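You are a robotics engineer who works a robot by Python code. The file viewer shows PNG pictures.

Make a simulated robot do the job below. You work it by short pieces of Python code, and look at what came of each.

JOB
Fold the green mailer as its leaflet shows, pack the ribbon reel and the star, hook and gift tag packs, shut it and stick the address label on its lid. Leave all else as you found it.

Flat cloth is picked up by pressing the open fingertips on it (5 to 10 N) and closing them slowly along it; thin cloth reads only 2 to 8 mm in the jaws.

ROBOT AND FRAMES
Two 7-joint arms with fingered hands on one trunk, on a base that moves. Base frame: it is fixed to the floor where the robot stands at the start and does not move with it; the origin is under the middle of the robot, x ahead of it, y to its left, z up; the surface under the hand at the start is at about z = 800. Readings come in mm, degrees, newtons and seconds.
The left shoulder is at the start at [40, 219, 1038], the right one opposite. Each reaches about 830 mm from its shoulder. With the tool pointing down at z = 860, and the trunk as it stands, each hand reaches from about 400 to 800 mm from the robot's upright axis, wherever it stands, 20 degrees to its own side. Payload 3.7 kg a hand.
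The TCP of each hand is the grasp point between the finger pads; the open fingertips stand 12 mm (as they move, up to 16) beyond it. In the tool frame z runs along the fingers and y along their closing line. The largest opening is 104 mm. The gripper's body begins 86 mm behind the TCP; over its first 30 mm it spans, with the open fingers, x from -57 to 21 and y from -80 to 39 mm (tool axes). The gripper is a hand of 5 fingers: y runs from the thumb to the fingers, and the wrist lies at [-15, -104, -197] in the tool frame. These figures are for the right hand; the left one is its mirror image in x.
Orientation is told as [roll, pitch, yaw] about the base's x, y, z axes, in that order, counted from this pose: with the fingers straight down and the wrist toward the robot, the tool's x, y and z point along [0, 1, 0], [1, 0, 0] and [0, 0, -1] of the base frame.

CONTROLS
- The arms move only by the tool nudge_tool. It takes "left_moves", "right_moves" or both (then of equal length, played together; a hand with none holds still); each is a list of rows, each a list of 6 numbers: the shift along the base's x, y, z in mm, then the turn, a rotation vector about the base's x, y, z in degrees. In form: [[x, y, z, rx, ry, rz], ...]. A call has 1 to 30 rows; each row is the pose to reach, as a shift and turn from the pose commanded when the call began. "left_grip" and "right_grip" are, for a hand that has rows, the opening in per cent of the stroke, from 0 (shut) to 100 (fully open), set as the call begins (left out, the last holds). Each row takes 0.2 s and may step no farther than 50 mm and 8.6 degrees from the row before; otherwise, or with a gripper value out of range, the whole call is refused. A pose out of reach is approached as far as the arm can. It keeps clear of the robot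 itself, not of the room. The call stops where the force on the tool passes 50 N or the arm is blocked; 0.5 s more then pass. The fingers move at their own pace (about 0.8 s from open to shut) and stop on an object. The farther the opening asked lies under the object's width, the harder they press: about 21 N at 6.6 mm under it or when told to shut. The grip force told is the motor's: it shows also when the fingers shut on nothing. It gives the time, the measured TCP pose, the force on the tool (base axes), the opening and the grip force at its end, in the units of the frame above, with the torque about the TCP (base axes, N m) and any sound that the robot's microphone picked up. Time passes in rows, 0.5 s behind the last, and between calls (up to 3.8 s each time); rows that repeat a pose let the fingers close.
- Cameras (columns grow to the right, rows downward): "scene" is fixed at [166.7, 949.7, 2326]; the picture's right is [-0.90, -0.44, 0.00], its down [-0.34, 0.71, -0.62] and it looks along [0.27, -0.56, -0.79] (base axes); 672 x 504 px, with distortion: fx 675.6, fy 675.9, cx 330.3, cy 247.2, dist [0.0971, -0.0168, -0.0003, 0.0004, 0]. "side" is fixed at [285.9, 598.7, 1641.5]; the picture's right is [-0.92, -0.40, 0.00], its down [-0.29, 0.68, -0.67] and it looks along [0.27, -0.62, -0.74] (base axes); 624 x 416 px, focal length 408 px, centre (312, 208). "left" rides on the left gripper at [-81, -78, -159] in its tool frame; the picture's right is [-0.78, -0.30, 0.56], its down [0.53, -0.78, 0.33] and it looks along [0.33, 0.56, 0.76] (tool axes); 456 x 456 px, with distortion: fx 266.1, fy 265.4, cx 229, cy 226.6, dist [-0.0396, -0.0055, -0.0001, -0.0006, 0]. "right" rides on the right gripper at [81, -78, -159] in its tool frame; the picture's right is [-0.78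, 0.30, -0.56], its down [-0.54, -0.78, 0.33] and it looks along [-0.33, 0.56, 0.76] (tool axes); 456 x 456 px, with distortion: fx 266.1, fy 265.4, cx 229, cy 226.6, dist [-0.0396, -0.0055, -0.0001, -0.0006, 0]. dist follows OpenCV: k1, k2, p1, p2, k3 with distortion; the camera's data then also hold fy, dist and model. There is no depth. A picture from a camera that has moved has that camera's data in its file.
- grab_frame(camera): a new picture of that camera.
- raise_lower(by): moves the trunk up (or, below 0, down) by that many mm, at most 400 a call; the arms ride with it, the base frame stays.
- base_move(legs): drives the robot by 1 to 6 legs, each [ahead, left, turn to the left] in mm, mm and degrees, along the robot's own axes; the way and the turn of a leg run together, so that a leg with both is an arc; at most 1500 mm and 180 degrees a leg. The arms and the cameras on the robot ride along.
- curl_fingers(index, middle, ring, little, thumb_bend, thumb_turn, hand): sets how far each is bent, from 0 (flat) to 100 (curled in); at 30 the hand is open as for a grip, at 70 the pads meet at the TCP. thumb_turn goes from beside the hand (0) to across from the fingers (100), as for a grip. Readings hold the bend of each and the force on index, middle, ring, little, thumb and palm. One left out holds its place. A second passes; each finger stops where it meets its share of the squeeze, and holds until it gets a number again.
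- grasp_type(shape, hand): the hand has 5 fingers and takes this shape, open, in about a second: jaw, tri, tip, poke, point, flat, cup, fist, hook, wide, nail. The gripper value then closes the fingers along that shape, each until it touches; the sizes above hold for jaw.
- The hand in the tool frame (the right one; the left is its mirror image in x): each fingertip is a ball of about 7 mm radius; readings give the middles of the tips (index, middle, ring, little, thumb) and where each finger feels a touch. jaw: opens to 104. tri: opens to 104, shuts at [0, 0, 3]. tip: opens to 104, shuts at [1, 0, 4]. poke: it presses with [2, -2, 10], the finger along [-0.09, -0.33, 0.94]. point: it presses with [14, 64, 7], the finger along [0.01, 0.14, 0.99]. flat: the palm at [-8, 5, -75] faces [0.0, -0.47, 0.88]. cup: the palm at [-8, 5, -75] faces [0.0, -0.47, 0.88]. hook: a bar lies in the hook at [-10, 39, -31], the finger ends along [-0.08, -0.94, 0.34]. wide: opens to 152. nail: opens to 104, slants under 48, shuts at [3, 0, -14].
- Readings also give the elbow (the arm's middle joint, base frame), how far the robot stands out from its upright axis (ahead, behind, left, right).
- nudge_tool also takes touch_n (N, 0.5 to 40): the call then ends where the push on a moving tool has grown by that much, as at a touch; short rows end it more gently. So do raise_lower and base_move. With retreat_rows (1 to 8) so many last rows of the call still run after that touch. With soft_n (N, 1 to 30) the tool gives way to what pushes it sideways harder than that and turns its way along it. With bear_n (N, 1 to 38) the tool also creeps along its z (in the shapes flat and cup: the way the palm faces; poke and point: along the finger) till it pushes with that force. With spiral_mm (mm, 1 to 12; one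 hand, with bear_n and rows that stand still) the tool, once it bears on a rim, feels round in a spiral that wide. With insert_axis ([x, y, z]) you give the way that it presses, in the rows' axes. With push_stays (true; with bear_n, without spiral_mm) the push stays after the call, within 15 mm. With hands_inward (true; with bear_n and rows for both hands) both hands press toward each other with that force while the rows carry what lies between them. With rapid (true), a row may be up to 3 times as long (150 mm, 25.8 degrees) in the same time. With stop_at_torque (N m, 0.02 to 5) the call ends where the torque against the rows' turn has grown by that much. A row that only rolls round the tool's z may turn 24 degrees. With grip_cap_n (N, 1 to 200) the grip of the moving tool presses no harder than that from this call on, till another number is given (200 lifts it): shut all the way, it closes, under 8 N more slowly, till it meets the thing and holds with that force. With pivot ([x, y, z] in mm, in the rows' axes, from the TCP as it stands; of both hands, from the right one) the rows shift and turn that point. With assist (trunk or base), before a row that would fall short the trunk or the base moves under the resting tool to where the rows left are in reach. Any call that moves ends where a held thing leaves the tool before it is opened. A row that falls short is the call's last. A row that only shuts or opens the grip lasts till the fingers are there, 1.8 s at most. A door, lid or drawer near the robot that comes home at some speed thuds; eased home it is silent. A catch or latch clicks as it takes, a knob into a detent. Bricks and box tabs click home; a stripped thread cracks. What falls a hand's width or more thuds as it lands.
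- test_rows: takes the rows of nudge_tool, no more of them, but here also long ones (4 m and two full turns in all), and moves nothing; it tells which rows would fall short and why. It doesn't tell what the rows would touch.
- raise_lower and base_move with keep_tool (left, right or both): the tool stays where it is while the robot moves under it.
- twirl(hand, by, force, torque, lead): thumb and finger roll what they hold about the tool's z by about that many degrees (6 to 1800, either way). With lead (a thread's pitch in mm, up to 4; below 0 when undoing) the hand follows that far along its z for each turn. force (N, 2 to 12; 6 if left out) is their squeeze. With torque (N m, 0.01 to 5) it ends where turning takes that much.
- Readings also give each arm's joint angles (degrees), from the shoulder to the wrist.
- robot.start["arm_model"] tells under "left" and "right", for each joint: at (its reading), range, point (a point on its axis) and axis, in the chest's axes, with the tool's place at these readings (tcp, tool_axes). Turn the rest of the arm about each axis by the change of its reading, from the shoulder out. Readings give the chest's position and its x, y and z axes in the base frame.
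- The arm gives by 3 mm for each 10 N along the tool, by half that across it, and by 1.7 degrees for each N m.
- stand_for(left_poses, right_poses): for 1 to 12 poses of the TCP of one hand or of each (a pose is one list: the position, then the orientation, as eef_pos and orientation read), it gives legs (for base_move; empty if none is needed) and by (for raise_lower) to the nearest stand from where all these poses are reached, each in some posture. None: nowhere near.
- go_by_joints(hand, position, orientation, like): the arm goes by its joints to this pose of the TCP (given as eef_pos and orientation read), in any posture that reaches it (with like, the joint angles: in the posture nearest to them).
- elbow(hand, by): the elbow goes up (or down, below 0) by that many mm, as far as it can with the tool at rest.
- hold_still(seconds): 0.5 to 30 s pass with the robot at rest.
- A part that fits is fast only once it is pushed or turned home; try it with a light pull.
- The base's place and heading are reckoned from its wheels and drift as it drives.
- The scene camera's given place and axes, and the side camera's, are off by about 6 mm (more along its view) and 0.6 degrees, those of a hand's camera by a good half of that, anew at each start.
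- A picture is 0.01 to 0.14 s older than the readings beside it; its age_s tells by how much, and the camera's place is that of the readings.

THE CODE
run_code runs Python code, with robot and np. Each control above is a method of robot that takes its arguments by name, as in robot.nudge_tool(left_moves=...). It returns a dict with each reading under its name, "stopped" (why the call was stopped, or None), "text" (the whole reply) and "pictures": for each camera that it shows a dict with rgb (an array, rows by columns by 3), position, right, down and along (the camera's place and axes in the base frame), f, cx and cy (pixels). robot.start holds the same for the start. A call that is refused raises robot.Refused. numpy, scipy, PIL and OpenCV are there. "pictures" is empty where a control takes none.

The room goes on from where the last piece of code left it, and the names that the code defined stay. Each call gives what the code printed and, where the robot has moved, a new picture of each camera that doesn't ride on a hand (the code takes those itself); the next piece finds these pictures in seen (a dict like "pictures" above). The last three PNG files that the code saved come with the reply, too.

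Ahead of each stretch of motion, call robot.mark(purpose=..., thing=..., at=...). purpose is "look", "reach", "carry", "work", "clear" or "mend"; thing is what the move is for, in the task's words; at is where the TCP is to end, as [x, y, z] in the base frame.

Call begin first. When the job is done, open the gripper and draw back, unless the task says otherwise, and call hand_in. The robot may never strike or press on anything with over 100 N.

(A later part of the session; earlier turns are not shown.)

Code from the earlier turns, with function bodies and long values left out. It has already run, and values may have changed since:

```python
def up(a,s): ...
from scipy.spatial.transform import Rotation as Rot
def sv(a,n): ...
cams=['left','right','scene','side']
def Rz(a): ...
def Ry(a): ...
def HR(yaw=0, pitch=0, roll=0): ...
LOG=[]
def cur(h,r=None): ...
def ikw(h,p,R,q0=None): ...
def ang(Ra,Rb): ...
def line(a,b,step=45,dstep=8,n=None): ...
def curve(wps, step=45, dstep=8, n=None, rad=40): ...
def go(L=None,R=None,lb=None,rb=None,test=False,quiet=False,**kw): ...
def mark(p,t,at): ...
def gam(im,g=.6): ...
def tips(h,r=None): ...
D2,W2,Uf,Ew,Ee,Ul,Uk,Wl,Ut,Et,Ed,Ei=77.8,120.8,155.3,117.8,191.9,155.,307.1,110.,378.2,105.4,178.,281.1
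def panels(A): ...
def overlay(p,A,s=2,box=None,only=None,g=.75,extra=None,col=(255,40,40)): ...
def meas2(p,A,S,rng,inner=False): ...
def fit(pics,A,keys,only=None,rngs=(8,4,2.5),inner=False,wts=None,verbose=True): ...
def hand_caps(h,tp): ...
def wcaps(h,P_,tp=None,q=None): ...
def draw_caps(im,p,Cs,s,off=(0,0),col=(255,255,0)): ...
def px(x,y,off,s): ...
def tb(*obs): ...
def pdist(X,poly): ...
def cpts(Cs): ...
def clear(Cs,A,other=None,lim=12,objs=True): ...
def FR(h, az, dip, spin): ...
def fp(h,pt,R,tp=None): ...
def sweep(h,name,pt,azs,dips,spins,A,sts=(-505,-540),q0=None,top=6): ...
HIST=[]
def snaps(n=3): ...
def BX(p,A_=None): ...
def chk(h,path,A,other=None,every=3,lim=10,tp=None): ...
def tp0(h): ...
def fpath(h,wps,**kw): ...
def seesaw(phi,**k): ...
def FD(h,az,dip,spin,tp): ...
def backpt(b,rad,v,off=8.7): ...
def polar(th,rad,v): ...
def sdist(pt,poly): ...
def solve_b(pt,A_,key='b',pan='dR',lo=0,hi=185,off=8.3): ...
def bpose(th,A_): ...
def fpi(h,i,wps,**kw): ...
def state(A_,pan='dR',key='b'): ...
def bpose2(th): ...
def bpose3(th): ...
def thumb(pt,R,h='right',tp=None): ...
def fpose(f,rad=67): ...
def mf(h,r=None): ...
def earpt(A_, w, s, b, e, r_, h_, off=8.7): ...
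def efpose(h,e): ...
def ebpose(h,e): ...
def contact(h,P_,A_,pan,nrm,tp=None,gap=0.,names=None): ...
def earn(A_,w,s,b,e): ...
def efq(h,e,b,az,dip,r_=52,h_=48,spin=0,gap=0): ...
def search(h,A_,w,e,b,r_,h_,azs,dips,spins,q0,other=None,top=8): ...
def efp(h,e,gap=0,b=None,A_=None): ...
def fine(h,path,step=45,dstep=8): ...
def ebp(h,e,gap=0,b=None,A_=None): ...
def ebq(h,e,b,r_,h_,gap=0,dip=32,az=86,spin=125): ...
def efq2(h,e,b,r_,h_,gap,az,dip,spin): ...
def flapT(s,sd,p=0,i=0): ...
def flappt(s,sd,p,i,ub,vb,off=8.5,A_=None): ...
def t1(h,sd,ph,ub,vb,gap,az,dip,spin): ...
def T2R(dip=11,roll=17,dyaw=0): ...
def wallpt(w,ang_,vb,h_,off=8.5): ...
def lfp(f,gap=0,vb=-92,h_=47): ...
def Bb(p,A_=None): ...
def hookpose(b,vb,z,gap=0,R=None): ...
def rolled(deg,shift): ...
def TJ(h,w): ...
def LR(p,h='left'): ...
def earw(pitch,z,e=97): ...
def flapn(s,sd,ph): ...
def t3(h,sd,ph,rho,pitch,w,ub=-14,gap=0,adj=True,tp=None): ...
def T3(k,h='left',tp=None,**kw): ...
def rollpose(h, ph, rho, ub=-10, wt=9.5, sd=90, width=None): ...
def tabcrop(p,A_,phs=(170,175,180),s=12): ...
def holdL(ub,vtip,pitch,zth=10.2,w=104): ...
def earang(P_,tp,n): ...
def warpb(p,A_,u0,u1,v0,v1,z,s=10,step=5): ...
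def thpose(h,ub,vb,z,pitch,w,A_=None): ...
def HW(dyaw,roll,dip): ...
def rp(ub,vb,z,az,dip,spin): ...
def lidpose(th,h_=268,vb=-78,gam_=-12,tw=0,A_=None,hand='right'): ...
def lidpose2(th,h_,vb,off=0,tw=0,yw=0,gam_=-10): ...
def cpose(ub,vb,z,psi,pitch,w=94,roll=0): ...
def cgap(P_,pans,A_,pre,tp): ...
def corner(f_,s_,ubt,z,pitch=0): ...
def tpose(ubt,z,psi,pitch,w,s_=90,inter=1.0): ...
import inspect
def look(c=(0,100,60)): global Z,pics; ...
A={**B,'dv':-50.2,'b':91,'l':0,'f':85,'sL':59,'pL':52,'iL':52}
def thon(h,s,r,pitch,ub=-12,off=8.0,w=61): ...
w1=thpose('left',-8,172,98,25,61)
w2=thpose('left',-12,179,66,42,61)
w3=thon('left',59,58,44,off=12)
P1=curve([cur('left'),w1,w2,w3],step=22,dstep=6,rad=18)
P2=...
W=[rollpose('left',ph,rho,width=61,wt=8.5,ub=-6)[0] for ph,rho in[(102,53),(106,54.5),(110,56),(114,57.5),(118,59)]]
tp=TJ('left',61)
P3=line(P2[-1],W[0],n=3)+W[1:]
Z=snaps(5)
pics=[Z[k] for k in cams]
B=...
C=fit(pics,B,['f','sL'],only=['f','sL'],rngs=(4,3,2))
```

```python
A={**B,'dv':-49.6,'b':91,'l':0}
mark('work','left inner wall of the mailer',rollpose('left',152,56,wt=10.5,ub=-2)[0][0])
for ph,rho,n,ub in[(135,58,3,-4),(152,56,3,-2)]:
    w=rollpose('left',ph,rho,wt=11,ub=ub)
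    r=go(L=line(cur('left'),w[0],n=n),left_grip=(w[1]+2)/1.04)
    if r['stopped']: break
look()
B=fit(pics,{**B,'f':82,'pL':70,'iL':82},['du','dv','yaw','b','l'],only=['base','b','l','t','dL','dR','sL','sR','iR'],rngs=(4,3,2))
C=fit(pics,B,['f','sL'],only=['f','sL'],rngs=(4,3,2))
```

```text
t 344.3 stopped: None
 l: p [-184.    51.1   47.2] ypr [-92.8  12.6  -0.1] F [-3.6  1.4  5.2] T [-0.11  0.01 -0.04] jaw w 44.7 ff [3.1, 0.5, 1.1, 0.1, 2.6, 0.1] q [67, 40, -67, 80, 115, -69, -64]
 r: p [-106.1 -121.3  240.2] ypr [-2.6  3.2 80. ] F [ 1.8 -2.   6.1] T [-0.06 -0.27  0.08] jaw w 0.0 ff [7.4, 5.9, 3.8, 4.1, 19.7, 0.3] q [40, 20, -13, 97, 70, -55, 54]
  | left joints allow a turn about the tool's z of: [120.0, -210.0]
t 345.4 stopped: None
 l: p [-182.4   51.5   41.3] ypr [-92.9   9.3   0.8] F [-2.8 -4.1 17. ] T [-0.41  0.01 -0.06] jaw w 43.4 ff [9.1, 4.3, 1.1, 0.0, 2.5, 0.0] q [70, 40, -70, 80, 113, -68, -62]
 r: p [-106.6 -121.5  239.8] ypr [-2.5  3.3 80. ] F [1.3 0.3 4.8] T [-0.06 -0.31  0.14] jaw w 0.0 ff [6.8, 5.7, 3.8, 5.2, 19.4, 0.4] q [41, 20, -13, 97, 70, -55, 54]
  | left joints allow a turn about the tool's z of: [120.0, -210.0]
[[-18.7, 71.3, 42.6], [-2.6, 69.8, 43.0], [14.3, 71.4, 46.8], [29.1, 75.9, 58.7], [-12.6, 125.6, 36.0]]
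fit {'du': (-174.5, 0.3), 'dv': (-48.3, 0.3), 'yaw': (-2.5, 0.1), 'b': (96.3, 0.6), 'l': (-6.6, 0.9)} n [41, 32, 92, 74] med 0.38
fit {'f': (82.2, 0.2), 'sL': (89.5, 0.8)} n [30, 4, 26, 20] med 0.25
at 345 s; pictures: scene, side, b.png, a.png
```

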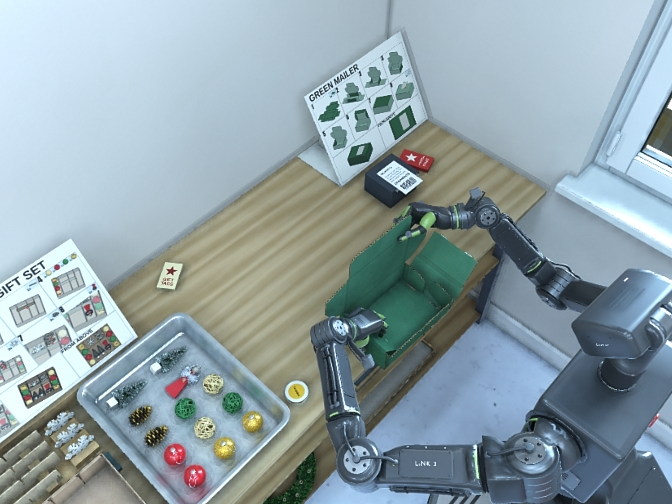

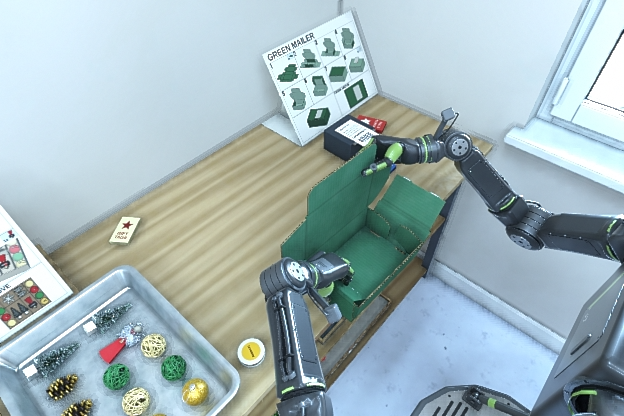

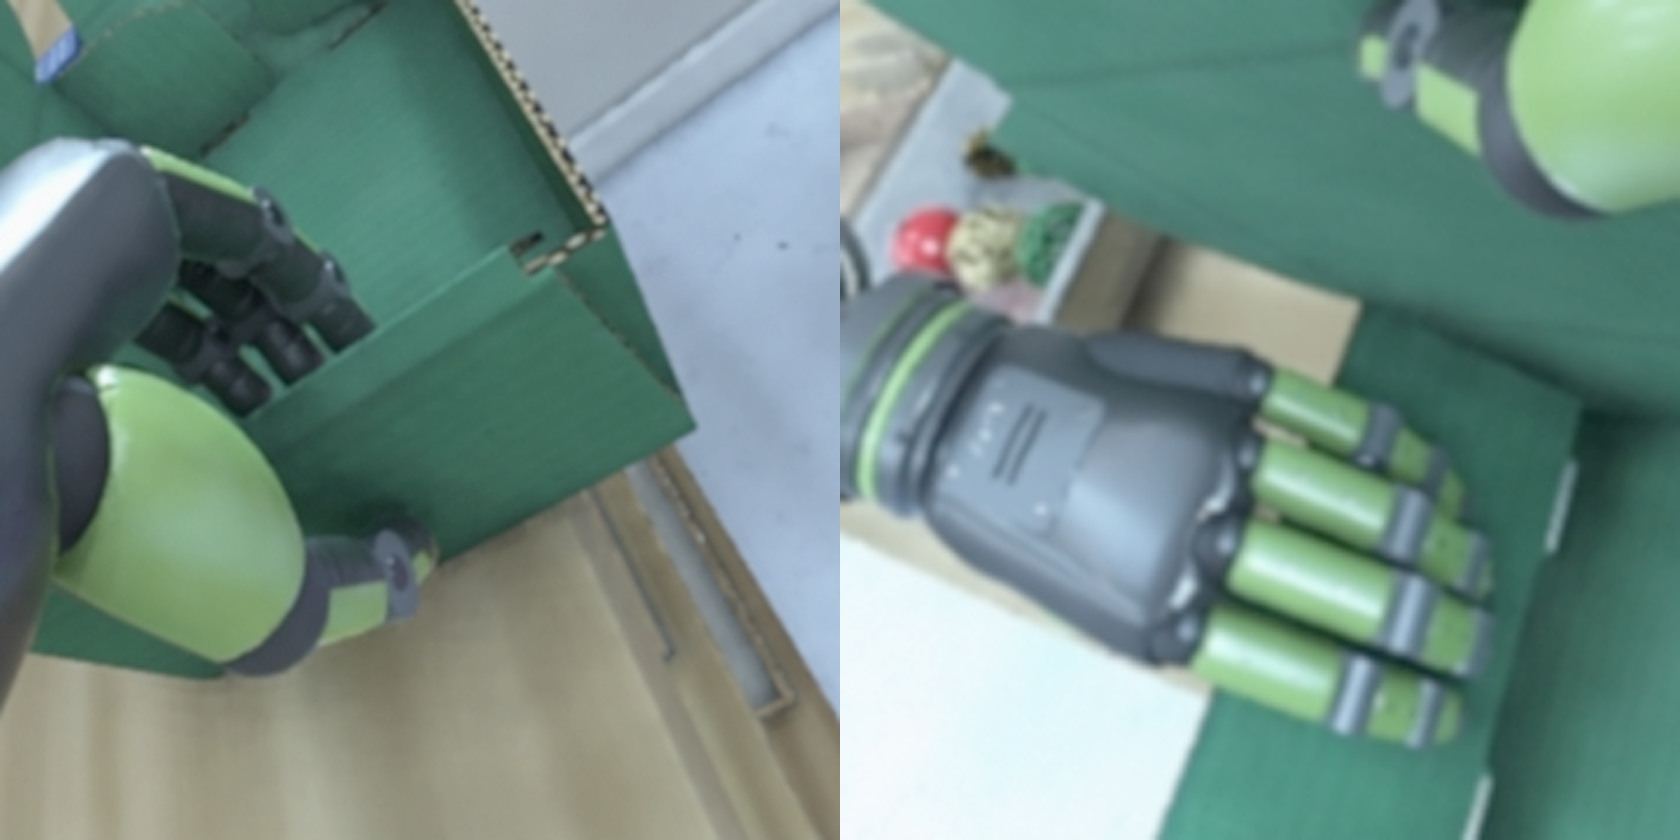

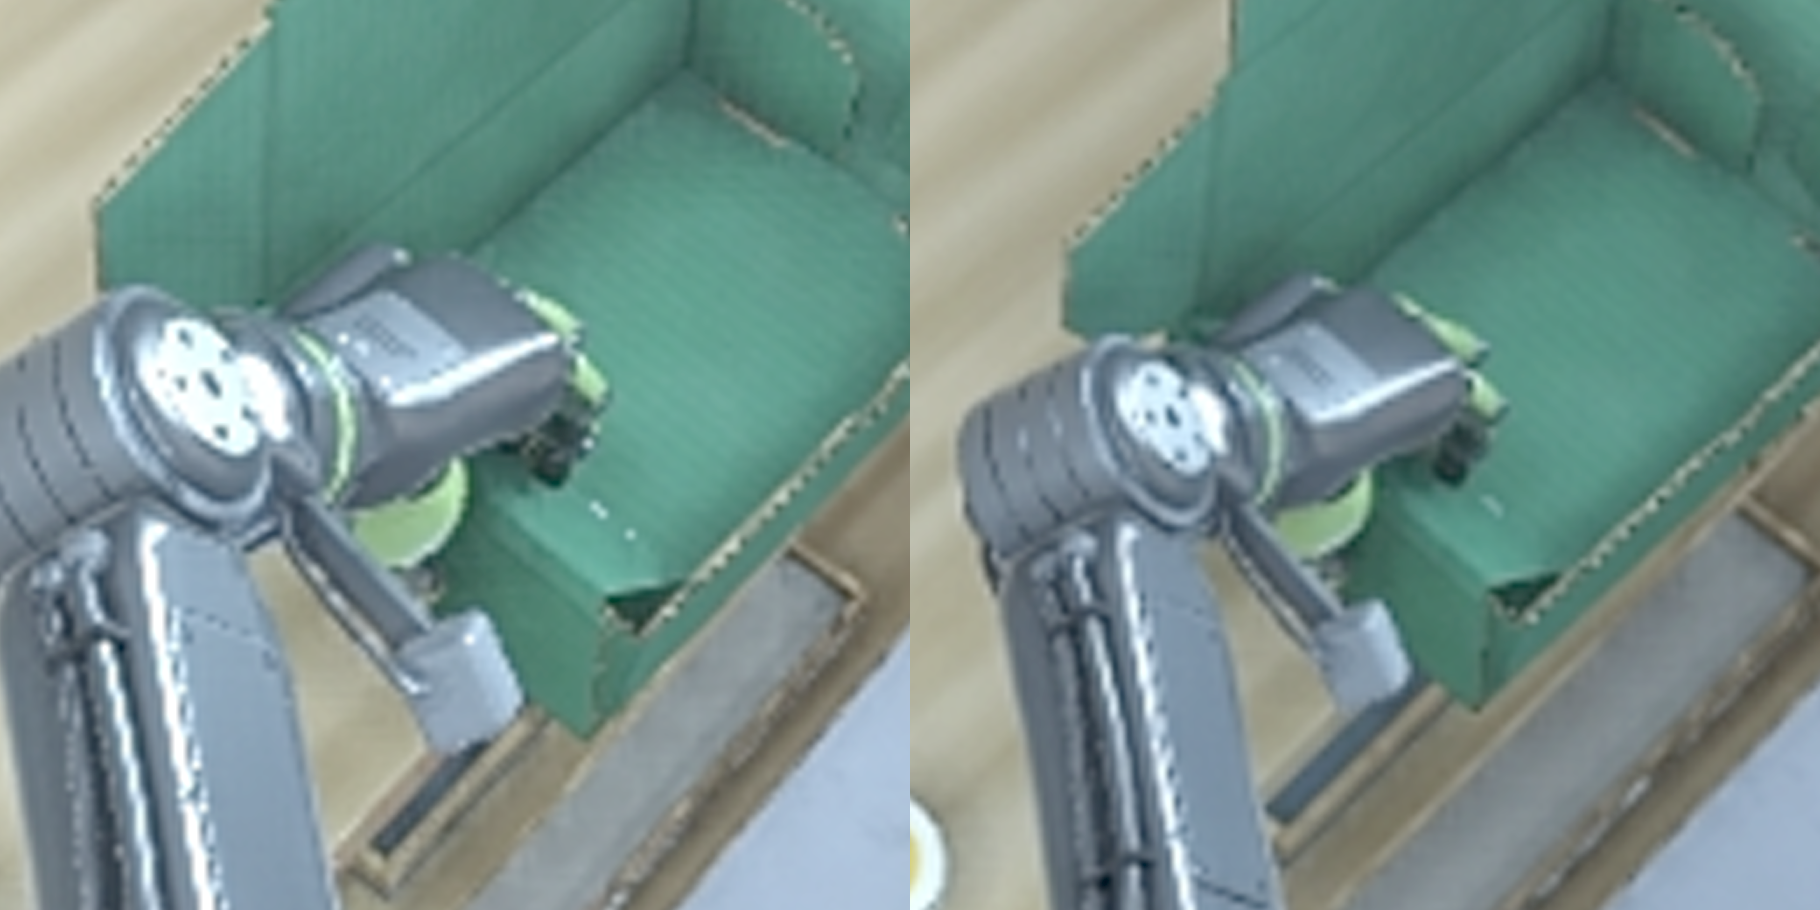

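```python
p0,R0_=cur('left')
mark('mend','left inner wall of the mailer',p0+[0,0,2])
r=go(L=[(p0+[-1.0,-1,2.5],R0_),(p0+[-2,-2,5.5],R0_)],left_grip=46/1.04)
for l in LOG:
    if 216<l['t']<241: print(l['t'],l['right_shape'],cur('right',l)[0].round(1),l['right_orientation'],l['right_bend'],l['right_finger forces'],np.round(l['right_fingertips']).tolist(),l['right_gripper_width'],l['stopped'])
```

```text
t 346.2 stopped: None
 l: p [-184.6   52.1   40.2] ypr [-92.7   8.4   0.6] F [ 0.9 -2.3  7.2] T [-0.22 -0.05  0.01] jaw w 45.9 ff [2.9, 2.2, 1.2, 0.0, 0.2, 0.1] q [70, 40, -70, 81, 112, -68, -61]
 r: p [-105.4 -121.6  239.5] ypr [-2.5  3.2 80. ] F [ 1.8 -1.1  5. ] T [-0.1  -0.25  0.08] jaw w 0.0 ff [7.7, 5.3, 4.6, 4.4, 20.5, 0.8] q [41, 20, -13, 97, 70, -55, 54]
  | left joints allow a turn about the tool's z of: [120.0, -210.0]
216.7 poke [-164.5  -54.3   12.1] [0.1, -21.7, 73.7] [74.0, 93.0, 95.0, 96.0, 100.0, 100.0] [13.2, 0.0, 0.0, 0.0, 0.1, 0.0] [[4.0, -7.0, -1.0], [-9.0, -3.0, -46.0], [-25.0, -6.0, -55.0], [-38.0, -9.0, -62.0], [6.0, -3.0, -42.0]] 0.3 None
217.9 poke [-164.4  -54.1   12.2] [0.1, -21.7, 73.7] [74.0, 93.0, 95.0, 96.0, 100.0, 100.0] [13.3, 0.0, 0.0, 0.1, 0.1, 0.1] [[4.0, -7.0, -1.0], [-9.0, -3.0, -46.0], [-25.0, -6.0, -55.0], [-38.0, -9.0, -62.0], [6.0, -3.0, -42.0]] 0.3 None
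223.4 poke [ -88.2 -216.3   76.9] [78.3, 16.5, -13.4] [71.0, 93.0, 95.0, 96.0, 100.0, 100.0] [0.0, 0.0, 0.0, 0.1, 0.0, 0.0] [[4.0, 0.0, 3.0], [-9.0, -3.0, -46.0], [-25.0, -6.0, -55.0], [-38.0, -9.0, -62.0], [6.0, -3.0, -42.0]] 0.3 None
224.7 fingers [ -88.  -216.8   77. ] [78.3, 16.5, -13.4] [56.0, 93.0, 95.0, 96.0, 50.0, 100.0] [0.0, 0.0, 0.0, 0.0, 0.0, 0.1] [[5.0, 19.0, 7.0], [-9.0, -3.0, -46.0], [-25.0, -6.0, -55.0], [-38.0, -9.0, -62.0], [2.0, -19.0, -8.0]] 25.1 None
226.0 fingers [ -85.3 -205.7   75.5] [79.0, 16.9, -13.7] [38.0, 93.0, 95.0, 96.0, 33.0, 100.0] [0.0, 0.0, 0.0, 0.1, 0.0, 0.0] [[6.0, 44.0, 7.0], [-9.0, -3.0, -46.0], [-25.0, -6.0, -55.0], [-38.0, -9.0, -62.0], [-7.0, -62.0, 1.0]] 91.9 None
226.9 fingers [ -85.2 -205.9   75.3] [79.1, 17.0, -13.7] [34.0, 93.0, 95.0, 96.0, 24.0, 96.0] [0.0, 0.0, 0.0, 0.0, 0.0, 0.0] [[5.0, 51.0, 5.0], [-9.0, -3.0, -46.0], [-25.0, -6.0, -55.0], [-38.0, -9.0, -62.0], [-7.0, -66.0, -2.0]] 102.0 None
227.9 fingers [ -85.3 -205.9   75.3] [79.1, 17.0, -13.7] [28.0, 93.0, 95.0, 96.0, 13.0, 99.0] [0.0, 0.0, 0.0, 0.0, 0.0, 0.0] [[6.0, 60.0, 2.0], [-9.0, -3.0, -46.0], [-25.0, -6.0, -55.0], [-38.0, -9.0, -62.0], [-7.0, -66.0, -2.0]] 111.0 None
228.8 fingers [ -76.9 -217.5   77.2] [80.2, 13.9, -12.4] [23.0, 93.0, 95.0, 96.0, 13.0, 99.0] [0.1, 0.0, 0.0, 0.0, 0.1, 0.1] [[7.0, 69.0, -2.0], [-9.0, -3.0, -46.0], [-25.0, -6.0, -55.0], [-38.0, -9.0, -62.0], [-7.0, -66.0, -2.0]] 120.0 None
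229.7 wide [ -76.6 -217.5   77.5] [80.2, 13.9, -12.4] [14.0, 19.0, 18.0, 15.0, 0.0, 86.0] [0.0, 0.0, 0.1, 0.0, 0.0, 0.0] [[6.0, 82.0, -14.0], [-10.0, 78.0, -11.0], [-28.0, 76.0, -13.0], [-46.0, 68.0, -28.0], [0.0, -83.0, -14.0]] 127.1 None
230.8 wide [ -75.  -202.1   78.2] [80.6, 13.5, -12.8] [23.0, 23.0, 21.0, 13.0, 0.0, 100.0] [0.1, 0.0, 0.0, 0.0, 0.0, 0.1] [[7.0, 72.0, -6.0], [-10.0, 72.0, -4.0], [-27.0, 73.0, -8.0], [-43.0, 69.0, -29.0], [-0.0, -73.0, -6.0]] 131.6 None
233.1 wide [-130.5 -152.9   75.1] [81.1, 13.5, -12.2] [22.0, 23.0, 20.0, 13.0, 0.0, 100.0] [0.9, 0.3, 1.4, 0.0, 0.0, 0.1] [[7.0, 72.0, -6.0], [-11.0, 73.0, -5.0], [-27.0, 75.0, -8.0], [-43.0, 69.0, -29.0], [-0.0, -72.0, -7.0]] 131.7 None
235.1 wide [-135.6 -155.3   70.2] [81.1, 7.5, -11.2] [22.0, 23.0, 21.0, 13.0, 0.0, 100.0] [0.1, 0.0, 2.2, 0.0, 3.6, 0.0] [[6.0, 72.0, -5.0], [-11.0, 73.0, -5.0], [-29.0, 72.0, -8.0], [-43.0, 69.0, -29.0], [0.0, -73.0, -6.0]] 130.2 stopped in row 6 (right hand): the force on the tool changed by as much as was asked; the commanded pose now lies on the row's line, as far along as the tool got
236.3 wide [-136.7 -156.7   69.7] [81.1, 6.9, -11.1] [22.0, 23.0, 21.0, 13.0, 0.0, 100.0] [0.3, 0.0, 1.3, 0.0, 8.1, 0.0] [[6.0, 72.0, -5.0], [-11.0, 73.0, -5.0], [-27.0, 72.0, -8.0], [-43.0, 69.0, -29.0], [2.0, -75.0, -6.0]] 131.2 None
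239.6 wide [-135.3 -153.2   69. ] [81.0, 7.2, -11.2] [22.0, 23.0, 21.0, 13.0, 0.0, 100.0] [0.4, 0.1, 1.0, 0.1, 8.2, 0.1] [[6.0, 73.0, -6.0], [-11.0, 73.0, -5.0], [-27.0, 72.0, -8.0], [-43.0, 69.0, -29.0], [-0.0, -74.0, -6.0]] 131.1 None
240.5 wide [-135.6 -152.9   69.5] [81.0, 7.2, -11.2] [23.0, 23.0, 21.0, 13.0, 0.0, 100.0] [0.3, 0.0, 0.9, 0.0, 9.4, 0.0] [[6.0, 72.0, -6.0], [-11.0, 73.0, -5.0], [-28.0, 73.0, -8.0], [-43.0, 69.0, -29.0], [0.0, -75.0, -7.0]] 132.5 None
at 346 s; pictures: scene, side
```

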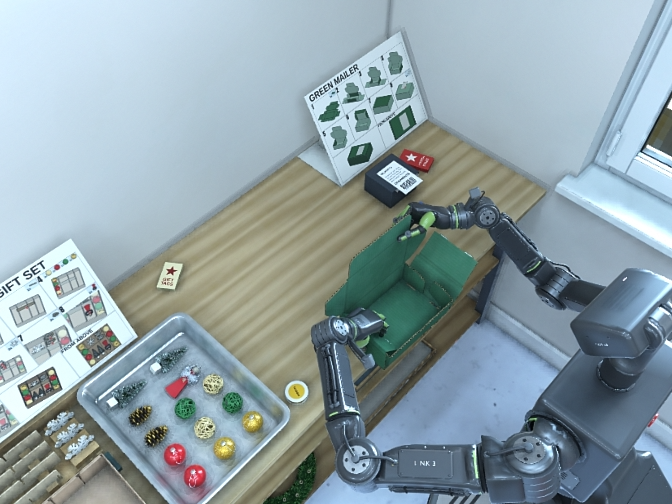

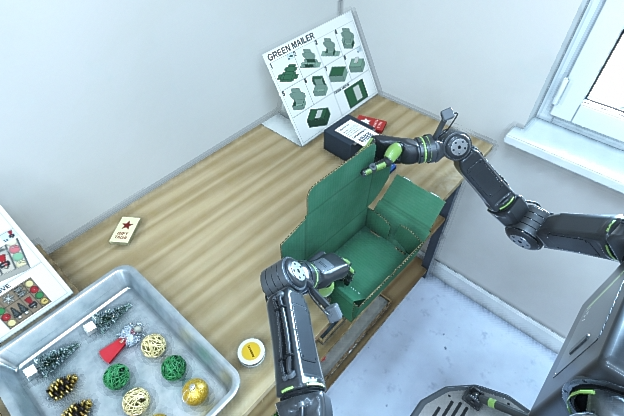

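```python
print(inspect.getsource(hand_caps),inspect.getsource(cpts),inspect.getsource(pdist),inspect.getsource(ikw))
Z=snaps(4); pics=[Z[k] for k in cams]
B=fit(pics,{**B,'f':82,'b':91,'l':0},['du','dv','yaw','l'],only=['base','b','l','t','dL','dR','sL','sR','iR'],rngs=(4,3,2))
C=fit(pics,B,['f','efR','ebR','sR'],only=['f','efR','ebR','sR','iR'],rngs=(4,3,2))
sv(np.hstack([overlay(Z['side'],C,7,(340,150,460,290),only=['f','base','b','efR','ebR','sR','iR','dR']),overlay(Z['left'],C,980/200,(120,60,300,260),only=['f','base','b','efR','ebR','sR','iR','dR'])]),'c.png')
```

```text
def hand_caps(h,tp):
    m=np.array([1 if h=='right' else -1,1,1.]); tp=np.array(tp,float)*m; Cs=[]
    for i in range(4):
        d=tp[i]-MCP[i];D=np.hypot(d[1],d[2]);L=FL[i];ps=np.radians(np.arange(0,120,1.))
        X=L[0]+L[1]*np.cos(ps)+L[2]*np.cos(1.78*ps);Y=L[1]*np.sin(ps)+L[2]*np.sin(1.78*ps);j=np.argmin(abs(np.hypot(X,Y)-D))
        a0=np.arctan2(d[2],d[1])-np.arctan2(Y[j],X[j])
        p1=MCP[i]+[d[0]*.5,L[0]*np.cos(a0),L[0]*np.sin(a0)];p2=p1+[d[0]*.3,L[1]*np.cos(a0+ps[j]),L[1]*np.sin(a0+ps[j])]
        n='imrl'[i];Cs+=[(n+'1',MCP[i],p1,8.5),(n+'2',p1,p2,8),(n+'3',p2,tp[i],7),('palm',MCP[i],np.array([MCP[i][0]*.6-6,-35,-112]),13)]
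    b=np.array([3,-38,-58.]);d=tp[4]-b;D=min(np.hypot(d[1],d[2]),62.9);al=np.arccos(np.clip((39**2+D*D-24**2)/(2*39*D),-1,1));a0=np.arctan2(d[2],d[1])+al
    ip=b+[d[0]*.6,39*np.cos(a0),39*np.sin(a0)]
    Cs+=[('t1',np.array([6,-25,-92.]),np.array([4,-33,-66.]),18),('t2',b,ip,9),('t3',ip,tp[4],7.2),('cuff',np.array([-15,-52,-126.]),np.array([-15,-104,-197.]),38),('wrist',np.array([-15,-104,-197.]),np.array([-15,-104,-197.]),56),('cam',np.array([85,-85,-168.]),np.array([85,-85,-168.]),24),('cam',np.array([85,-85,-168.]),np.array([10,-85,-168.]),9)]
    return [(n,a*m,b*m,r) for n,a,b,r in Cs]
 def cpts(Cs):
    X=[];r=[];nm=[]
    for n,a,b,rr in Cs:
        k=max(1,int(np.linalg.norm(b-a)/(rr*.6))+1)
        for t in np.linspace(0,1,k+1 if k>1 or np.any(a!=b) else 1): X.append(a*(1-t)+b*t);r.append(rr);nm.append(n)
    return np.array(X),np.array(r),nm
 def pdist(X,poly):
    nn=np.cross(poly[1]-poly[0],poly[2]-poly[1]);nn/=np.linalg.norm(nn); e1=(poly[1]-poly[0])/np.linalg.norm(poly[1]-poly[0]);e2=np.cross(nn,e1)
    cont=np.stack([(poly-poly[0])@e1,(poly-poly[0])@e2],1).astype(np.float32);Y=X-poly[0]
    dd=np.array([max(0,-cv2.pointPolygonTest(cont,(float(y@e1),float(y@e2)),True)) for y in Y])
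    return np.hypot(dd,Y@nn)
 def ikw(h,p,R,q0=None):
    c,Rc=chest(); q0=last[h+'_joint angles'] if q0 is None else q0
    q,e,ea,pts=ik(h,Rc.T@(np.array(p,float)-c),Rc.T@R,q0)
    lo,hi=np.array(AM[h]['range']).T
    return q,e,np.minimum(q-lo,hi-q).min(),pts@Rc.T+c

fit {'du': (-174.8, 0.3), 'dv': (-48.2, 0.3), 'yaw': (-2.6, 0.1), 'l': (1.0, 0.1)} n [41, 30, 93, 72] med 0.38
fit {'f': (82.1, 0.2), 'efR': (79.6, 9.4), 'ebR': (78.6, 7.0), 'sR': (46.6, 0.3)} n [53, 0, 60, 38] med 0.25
at 346 s; pictures: c.png
```

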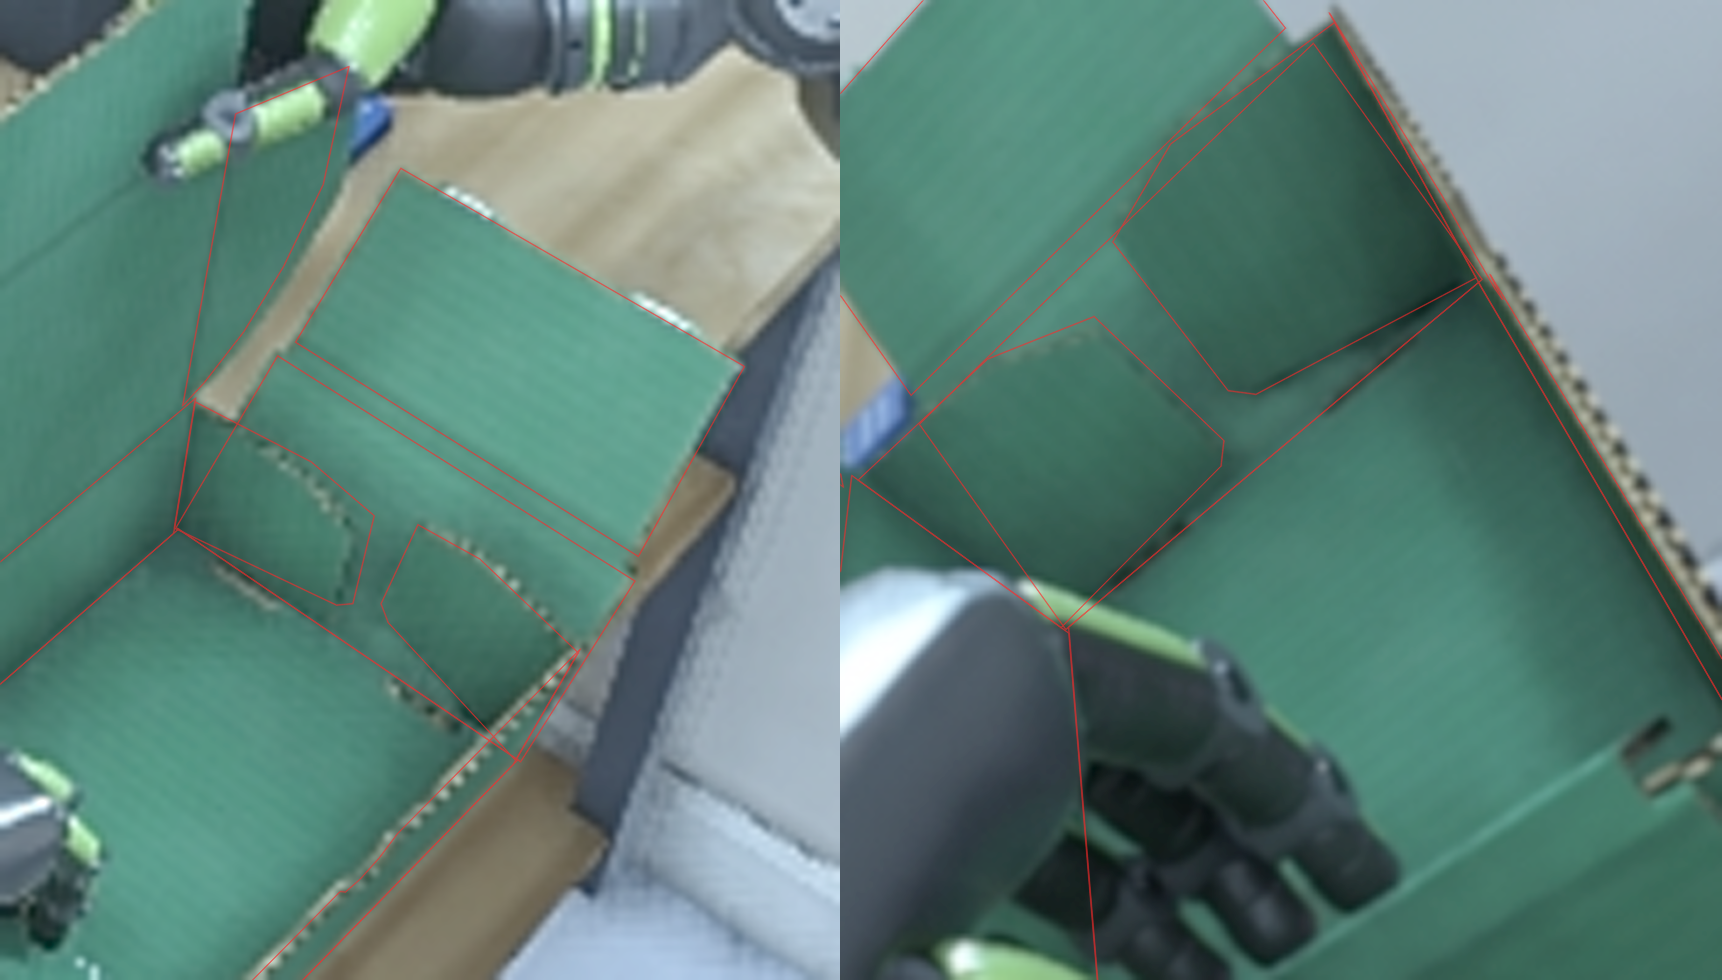

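```python
A={**B,'dv':-48.5,'b':90.5,'l':1,'f':89,'efR':88,'ebR':87,'sR':46.5,'sL':90,'pL':60,'iL':77}
def TW(w,h='right'):
    z=np.interp(w,[61,104,131,152],[7,3,-6,-14]); y=w/2+6.5
    T=np.array([[6.5,y,z],[-10.5,y,z+1.5],[-27.5,y+.5,z-2],[-43,y-3,z-22],[0,-y-.5,z]]); 
    if h=='left': T[:,0]*=-1
    return T
def GR(az,dip,roll):
    # tool z to azimuth az (90=+v), dipping; y toward +u, rolled up by roll
    z=Rz(az)@Ry(dip)@np.array([1.,0,0]); y=Rz(az-90)@np.array([1.,0,0]); y=Rot.from_rotvec(z*np.radians(-roll)).as_matrix()@y
    return Rz(A['yaw'])@np.stack([np.cross(y,z),y,z],1)
print(GR(90,0,20).round(2))
def earpt(A_,r,n='efR'):
    P=panels(A_)[n]; a,b,c=P[5],P[4],P[3]   # root top, r47, tip top
    return a+(b-a)*r/47 if r<=47 else b+(c-b)*(r-47)/27
def thumb_on(R,w,A_,r,back=10,gap=0):
    tp=TW(w); caps={c[0]:c for c in hand_caps('right',tp)}; _,ip,tip,rr=caps['t3']; d=(tip-ip)/np.linalg.norm(tip-ip)
    e=earpt(A_,r); ed=earpt(A_,r+1)-earpt(A_,r-1); n=np.cross(ed,R@d); n/=np.linalg.norm(n); n*=np.sign(n[2])
    return (e+n*(rr+gap)-R@(tip-d*back),R),n
def lidinfo(P_,tp,A_):
    X,r,nm=cpts(wcaps('right',P_,tp)); PN=panels(A_); out={}
    poly=PN['l']; nn=np.cross(poly[1]-poly[0],poly[2]-poly[1]); nn/=np.linalg.norm(nn); nn*=np.sign(nn[0])
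    D=np.min([pdist(X,PN[k]) for k in('b','l','dR')],0); s=(X-poly[0])@nn
    isf=np.array([n[1:] in('3',) and n[0] in 'imrl' for n in nm]); inside=(D-np.abs(s))<.3
    m=isf&inside
    g=(s-r-1.5)[m].min() if m.any() else 99
    oth=(D-r-1.5)[~(isf&(s>4))].min()
    ot2=min((pdist(X,PN[k])-r-1.5).min() for k in('sR','iR','pR'))
    eb=(pdist(X,PN['ebR'])-r-1.5).min()
    j=np.where(m)[0][np.argmin((s-r)[m])] if m.any() else 0
    return g,oth,ot2,eb,Bb(X[j],A_),nm[j],int(m.sum())
res=[]
for az in (60,70,80,90,100):
  for dip in (10,20,30,40,50):
    for roll in (-15,0,15,30):
      R=GR(az,dip,roll)
      for r_ in (35,50,62):
        for w in (85,95,104,115,125,135):
            P_,n=thumb_on(R,w,A,r_); g,oth,ot2,eb,c,nm,k=lidinfo(P_,TW(w),A)
            if -6<g<6: res.append((min(oth,ot2+8,eb),az,dip,roll,r_,w,round(g,1),round(oth,1),round(ot2,1),round(eb,1),c.round().tolist(),nm,k,n.round(2).tolist()))
res.sort(key=lambda x:-x[0])
for x in res[:40]: print(x)
```

```text
[[-0.34  0.94  0.05]
 [ 0.02 -0.04  1.  ]
 [ 0.94  0.34  0.  ]]
(np.float64(-5.62495753649044), 80, 10, 0, 35, 125, np.float64(3.9), np.float64(1.5), np.float64(-13.6), np.float64(11.4), [89.0, -137.0, 88.0], 'i3', 3, [0.07, 0.22, 0.97])
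(np.float64(-5.837365117913285), 100, 10, 0, 62, 95, np.float64(3.4), np.float64(-0.3), np.float64(-13.8), np.float64(5.4), [89.0, -88.0, 78.0], 'i3', 10, [0.41, 0.34, 0.85])
(np.float64(-6.032955953732548), 100, 10, 0, 62, 85, np.float64(-5.6), np.float64(-5.6), np.float64(-14.0), np.float64(-3.0), [80.0, -90.0, 78.0], 'i3', 10, [0.41, 0.3, 0.86])
(np.float64(-6.0689383122712535), 90, 10, 0, 35, 125, np.float64(4.5), np.float64(-6.1), np.float64(-13.9), np.float64(6.3), [90.0, -124.0, 90.0], 'i3', 10, [0.07, 0.25, 0.97])
(np.float64(-6.182228187679549), 60, 10, 15, 62, 95, np.float64(-3.3), np.float64(-3.4), np.float64(-14.2), np.float64(12.4), [82.0, -156.0, 105.0], 'i3', 1, [0.41, 0.1, 0.91])
(np.float64(-6.214613095279935), 90, 10, 0, 50, 104, np.float64(1.3), np.float64(-5.2), np.float64(-14.2), np.float64(3.9), [87.0, -124.0, 87.0], 'i3', 10, [0.41, 0.29, 0.87])
(np.float64(-6.292556163136146), 60, 10, 15, 62, 104, np.float64(3.8), np.float64(2.1), np.float64(-14.3), np.float64(12.8), [89.0, -160.0, 107.0], 'i3', 1, [0.41, 0.14, 0.9])
(np.float64(-6.320777894816736), 80, 10, 0, 35, 115, np.float64(-4.1), np.float64(-4.7), np.float64(-14.3), np.float64(4.7), [81.0, -129.0, 86.0], 'i3', 1, [0.07, 0.22, 0.97])
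(np.float64(-6.628255838761627), 60, 10, 30, 62, 95, np.float64(-5.9), np.float64(-6.6), np.float64(-14.4), np.float64(12.2), [79.0, -165.0, 121.0], 'm3', 5, [0.41, 0.13, 0.9])
(np.float64(-7.093802647526822), 70, 10, 15, 62, 104, np.float64(1.4), np.float64(-4.4), np.float64(-15.1), np.float64(13.4), [86.0, -156.0, 111.0], 'i3', 7, [0.41, 0.2, 0.89])
(np.float64(-7.328604448550756), 70, 10, 15, 50, 115, np.float64(-0.5), np.float64(-7.3), np.float64(-14.4), np.float64(26.4), [84.0, -159.0, 119.0], 'i3', 9, [0.41, 0.26, 0.88])
(np.float64(-7.807575591962711), 70, 10, 15, 62, 95, np.float64(-4.1), np.float64(-7.8), np.float64(-15.5), np.float64(13.3), [81.0, -155.0, 109.0], 'i3', 6, [0.41, 0.16, 0.9])
(np.float64(-8.105354998435544), 100, 40, -15, 35, 125, np.float64(3.4), np.float64(-8.1), np.float64(-15.2), np.float64(1.1), [89.0, -115.0, 64.0], 'i3', 1, [0.1, 0.67, 0.74])
(np.float64(-8.275107448902453), 60, 40, 15, 35, 135, np.float64(0.0), np.float64(-8.3), np.float64(-14.1), np.float64(40.5), [85.0, -163.0, 119.0], 'i3', 6, [0.1, 0.7, 0.71])
(np.float64(-8.27968335464966), 90, 10, 0, 50, 95, np.float64(-5.4), np.float64(-8.3), np.float64(-13.8), np.float64(-4.0), [81.0, -108.0, 66.0], 'm3', 10, [0.41, 0.26, 0.87])
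(np.float64(-8.412713969908207), 70, 40, 15, 35, 125, np.float64(-1.8), np.float64(-8.4), np.float64(-10.6), np.float64(18.8), [83.0, -138.0, 117.0], 'i3', 12, [0.1, 0.71, 0.7])
(np.float64(-8.528152104409168), 70, 40, 15, 50, 104, np.float64(-4.8), np.float64(-8.5), np.float64(-13.5), np.float64(12.5), [80.0, -135.0, 110.0], 'i3', 11, [0.35, 0.65, 0.67])
(np.float64(-8.679302896519875), 70, 50, 15, 35, 125, np.float64(0.1), np.float64(-8.7), np.float64(0.7), np.float64(14.9), [85.0, -132.0, 112.0], 'i3', 12, [0.1, 0.81, 0.57])
(np.float64(-8.697472242761727), 70, 10, 30, 62, 115, np.float64(0.6), np.float64(-8.7), np.float64(-14.5), np.float64(13.5), [85.0, -149.0, 142.0], 'i3', 18, [0.41, 0.32, 0.86])
(np.float64(-8.707622142923167), 80, 10, 15, 50, 104, np.float64(-5.4), np.float64(-8.7), np.float64(-14.1), np.float64(11.4), [79.0, -137.0, 116.0], 'i3', 12, [0.41, 0.27, 0.87])
(np.float64(-8.716724609246155), 60, 50, 15, 62, 104, np.float64(4.2), np.float64(-8.7), np.float64(-11.4), np.float64(13.1), [89.0, -148.0, 101.0], 'i3', 5, [0.32, 0.76, 0.57])
(np.float64(-8.75697848615539), 80, 10, 0, 50, 104, np.float64(3.5), np.float64(-0.3), np.float64(-16.8), np.float64(7.5), [89.0, -127.0, 83.0], 'i3', 1, [0.41, 0.21, 0.89])
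(np.float64(-8.80768199680095), 60, 50, 15, 50, 115, np.float64(2.4), np.float64(-8.8), np.float64(-8.8), np.float64(25.8), [87.0, -151.0, 108.0], 'i3', 6, [0.31, 0.77, 0.56])
(np.float64(-8.848796532437294), 80, 10, 15, 35, 125, np.float64(-3.0), np.float64(-8.8), np.float64(-16.3), np.float64(16.4), [81.0, -140.0, 124.0], 'i3', 16, [0.08, 0.31, 0.95])
(np.float64(-8.850847471376948), 80, 40, 0, 35, 125, np.float64(2.3), np.float64(-8.9), np.float64(-14.9), np.float64(8.4), [88.0, -139.0, 91.0], 'i3', 2, [0.1, 0.66, 0.74])
(np.float64(-8.899421531153653), 80, 40, 0, 50, 104, np.float64(-1.1), np.float64(-8.9), np.float64(-15.6), np.float64(4.3), [84.0, -136.0, 88.0], 'i3', 1, [0.35, 0.64, 0.68])
(np.float64(-8.918250233114609), 90, 40, 0, 35, 115, np.float64(-5.1), np.float64(-8.9), np.float64(-14.1), np.float64(-2.5), [80.0, -116.0, 90.0], 'i3', 9, [0.1, 0.69, 0.71])
(np.float64(-8.946300479118985), 60, 50, 15, 62, 95, np.float64(-1.4), np.float64(-8.9), np.float64(-10.8), np.float64(12.7), [84.0, -147.0, 100.0], 'i3', 4, [0.32, 0.75, 0.58])
(np.float64(-8.969889463284048), 70, 50, 15, 62, 85, np.float64(-4.6), np.float64(-9.0), np.float64(-4.7), np.float64(0.4), [81.0, -128.0, 98.0], 'i3', 6, [0.32, 0.75, 0.58])
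(np.float64(-8.990689516311726), 90, 50, 0, 35, 115, np.float64(-5.2), np.float64(-9.0), np.float64(-0.9), np.float64(-3.2), [80.0, -113.0, 90.0], 'i3', 8, [0.1, 0.81, 0.58])
(np.float64(-9.043247802633068), 80, 50, 0, 50, 104, np.float64(-1.1), np.float64(-9.0), np.float64(-12.1), np.float64(3.8), [84.0, -133.0, 87.0], 'i3', 1, [0.31, 0.76, 0.57])
(np.float64(-9.045970437786577), 90, 10, 0, 35, 115, np.float64(-5.2), np.float64(-9.0), np.float64(-14.2), np.float64(-3.5), [80.0, -124.0, 90.0], 'i3', 10, [0.07, 0.25, 0.97])
(np.float64(-9.07848006303982), 60, 50, 30, 35, 135, np.float64(2.7), np.float64(-9.1), np.float64(14.6), np.float64(32.7), [87.0, -126.0, 134.0], 'i3', 18, [0.1, 0.86, 0.5])
(np.float64(-9.108217721204984), 80, 10, 30, 62, 104, np.float64(-4.9), np.float64(-9.1), np.float64(-14.4), np.float64(13.6), [79.0, -131.0, 136.0], 'i3', 19, [0.41, 0.31, 0.86])
(np.float64(-9.118200803102809), 70, 50, 30, 50, 115, np.float64(1.8), np.float64(-9.1), np.float64(9.8), np.float64(21.2), [86.0, -105.0, 126.0], 'i3', 24, [0.28, 0.84, 0.47])
(np.float64(-9.145232592883396), 80, 10, 15, 50, 115, np.float64(4.9), np.float64(-9.1), np.float64(-13.9), np.float64(20.3), [90.0, -139.0, 119.0], 'i3', 12, [0.41, 0.32, 0.85])
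(np.float64(-9.148859744806913), 90, 50, 0, 35, 125, np.float64(4.5), np.float64(-9.1), np.float64(-0.9), np.float64(6.0), [90.0, -113.0, 90.0], 'i3', 9, [0.1, 0.81, 0.58])
(np.float64(-9.153315821888958), 80, 10, 15, 62, 95, np.float64(0.7), np.float64(-9.2), np.float64(-14.8), np.float64(11.6), [86.0, -137.0, 109.0], 'i3', 12, [0.41, 0.23, 0.88])
(np.float64(-9.153538616926948), 90, 50, 0, 62, 95, np.float64(5.8), np.float64(-9.2), np.float64(-6.6), np.float64(6.1), [92.0, -103.0, 68.0], 'i3', 6, [0.3, 0.78, 0.54])
(np.float64(-9.156395334359312), 80, 40, 15, 50, 104, np.float64(-3.0), np.float64(-9.2), np.float64(-14.3), np.float64(6.5), [82.0, -116.0, 110.0], 'i3', 12, [0.34, 0.69, 0.64])
at 346 s; pictures: none, as the robot has not moved
```

```python
A={**B,'dv':-48.5,'b':83,'l':1,'f':82,'efR':79,'ebR':81,'sR':46.5,'sL':90,'pL':60,'iL':77}
print(Bb(cur('right')[0],A))
def RR(yaw,pitch,roll): return HR(A['yaw']+yaw,pitch,roll)
print(ang(RR(0,3.2,80),cur('right')[1]))
hov=(BX([-38,-114,100]),RR(-8,-7,0))
wps=[cur('right'),(BX([66,-135,272]),RR(0,3,80)),(BX([-10,-150,268]),RR(-3,0,62)),(BX([-40,-125,170]),RR(-8,-6,15)),hov]
PR=curve(wps,step=32,dstep=7.5,rad=25); print(len(PR))
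tp=TJ('right',104)
chk('right',PR,A,[cur('left')],every=1,lim=14,tp=tp)
print(go(R=PR,test=True))
print(np.array([Bb(t,A) for t in tp@hov[1].T+hov[0]]).round(1)); print([Bb(earpt(A,r,'ebR'),A).round(1) for r in (35,47,60,74)])
```

```text
[ 72.65130992 -69.88886255 239.5       ]
0.1044164155203188
13
r 0 [-110. -150.  254.] e0 m47 [43, 27, -16, 97, 77, -52, 55] {'i2-t': 10.8, 'l1-dR': 11.3, 'i3-t': 11.7, 'palm-dR': 13.5}
r 1 [-117. -178.  267.] e0 m46 [44, 32, -15, 98, 81, -53, 55] {}
r 2 [-144. -191.  270.] e0 m39 [45, 41, -18, 105, 80, -55, 62] {}
r 3 [-174. -195.  268.] e0 m32 [48, 49, -24, 112, 78, -56, 71] {}
r 4 [-191. -195.  259.] e0 m28 [55, 55, -32, 116, 77, -58, 76] {}
r 5 [-198. -192.  245.] e0 m26 [64, 58, -43, 118, 76, -61, 79] {}
r 6 [-203. -188.  230.] e0 m26 [74, 58, -54, 118, 74, -64, 82] {}
r 7 [-207. -183.  214.] e0 m25 [83, 57, -64, 119, 73, -68, 84] {}
r 8 [-212. -179.  199.] e0 m25 [90, 54, -73, 119, 72, -72, 86] {}
r 9 [-216. -175.  182.] e0 m26 [96, 50, -81, 118, 71, -76, 88] {}
r 10 [-219. -171.  162.] e0 m27 [99, 45, -87, 117, 71, -80, 90] {}
r 11 [-219. -166.  132.] e0 m29 [100, 40, -93, 115, 68, -83, 90] {}
r 12 [-218. -161.  100.] e0 m30 [99, 34, -97, 112, 66, -85, 90] {'m3-ebR': 9.5, 'i3-ebR': 12.2}
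every row is in reach
right fingertips at the last pose, as now bent (base frame): [[342.0, -48.0, 893.0], [334.0, -64.0, 894.0], [326.0, -79.0, 897.0], [319.0, -92.0, 909.0], [328.0, -49.0, 897.0]]
[[  20.5 -116.2   89.8]
 [  18.  -133.    88.8]
 [  17.1 -150.    92.7]
 [  14.3 -164.8  111.9]
 [ -97.2 -105.7  105.3]]
[array([  52.2, -123.3,   77.8]), array([  40.3, -125.2,   78.3]), array([  26.8, -127.2,   73.9]), array([  12.4, -129.4,   69.2])]
at 346 s; pictures: scene, side
```

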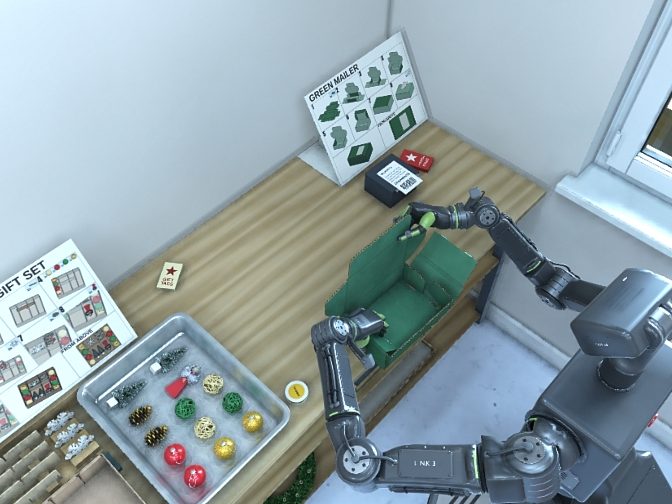

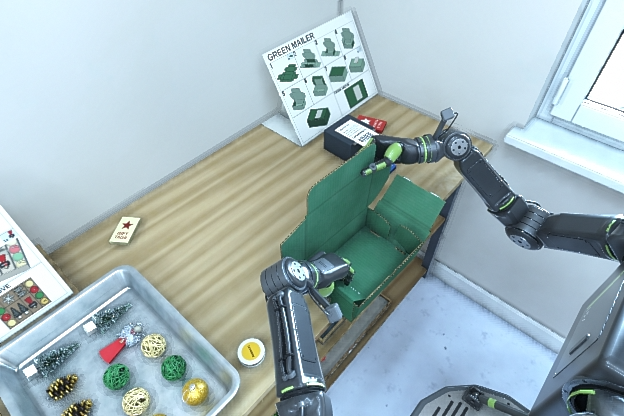

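```python
Rh=RR(-8,10,0); tp=TJ('right',104)
hov=fp('right',BX([-102,-104,88]),Rh,tp[4])
wps=[cur('right'),(BX([66,-135,272]),RR(0,3,80)),(BX([-10,-150,268]),RR(-3,4,62)),(BX([-40,-125,170]),RR(-8,9,15)),hov]
p0,R0r=cur('right')
PR=[(p0+[0,-1,3],R0r)]+curve(wps,step=32,dstep=7.5,rad=25)
print(np.array([Bb(t,A) for t in tp@hov[1].T+hov[0]]).round(1))
mark('reach','front wall and back ear of the mailer',hov[0])
r=go(R=PR,right_grip=100)
Z=snaps(4); pics=[Z[k] for k in cams]
print(np.array([Bb(t,A) for t in tips('right')]).round(1).tolist())
B=fit(pics,{**A,'b':84},['du','dv','yaw','b'],only=['base','b','l','t','dL','dR','sL','sR','iR'],rngs=(10,5,3,2))
C=fit(pics,B,['f','efR','ebR','sR'],only=['f','efR','ebR','sR','iR'],rngs=(5,3,2))
sv(np.hstack([overlay(Z['side'],C,6,(320,140,470,292),only=['f','base','b','efR','ebR','sR','iR','dR','l']),overlay(Z['left'],C,912/200,(120,60,300,260),only=['f','base','b','efR','ebR','sR','iR','dR'])]),'c.png')
sv(np.hstack([gam(up(Z['right']['rgb'],2),.7),overlay(Z['right'],C,2,only=['f','base','b','efR','ebR','sR','iR','dR'])]),'b.png')
```

```text
[[  15.1 -114.4  107.7]
 [  12.9 -131.3  106.7]
 [  10.8 -148.1  110.8]
 [   2.5 -162.1  129. ]
 [-102.  -104.    88. ]]
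t 349.6 stopped: None
 l: p [-183.8   52.6   39.8] ypr [-92.9   8.1   0.5] F [ 0.8 -0.6  4.1] T [-0.05 -0.09 -0.12] jaw w 45.3 ff [0.8, 2.0, 3.4, 0.0, 3.3, 0.1] q [70, 40, -70, 81, 112, -68, -61]
 r: p [-224.7 -157.4   97.6] ypr [-11.1  10.2  -0.1] F [-0.6  0.2  0. ] T [-0.02 -0.05  0.03] jaw w 95.8 ff [0.1, 0.1, 0.0, 0.1, 0.1, 0.0] q [59, 28, -60, 125, 22, -113, 74]
  | right joints allow a turn about the tool's z of: [80.0, -250.0]
[[13.2, -113.9, 103.9], [12.3, -130.7, 104.1], [8.1, -147.2, 108.1], [-0.5, -160.9, 126.0], [-101.4, -102.4, 86.2]]
fit {'du': (-173.1, 0.5), 'dv': (-52.6, 0.6), 'yaw': (-2.3, 0.2), 'b': (81.1, 0.2)} n [16, 2, 54, 47] med 0.86
fit {'f': (78.2, 0.7), 'efR': (79.0, 9.0), 'ebR': (80.0, 1.9), 'sR': (47.0, 0.6)} n [18, 1, 30, 21] med 0.6
at 351 s; pictures: scene, side, c.png, b.png
```

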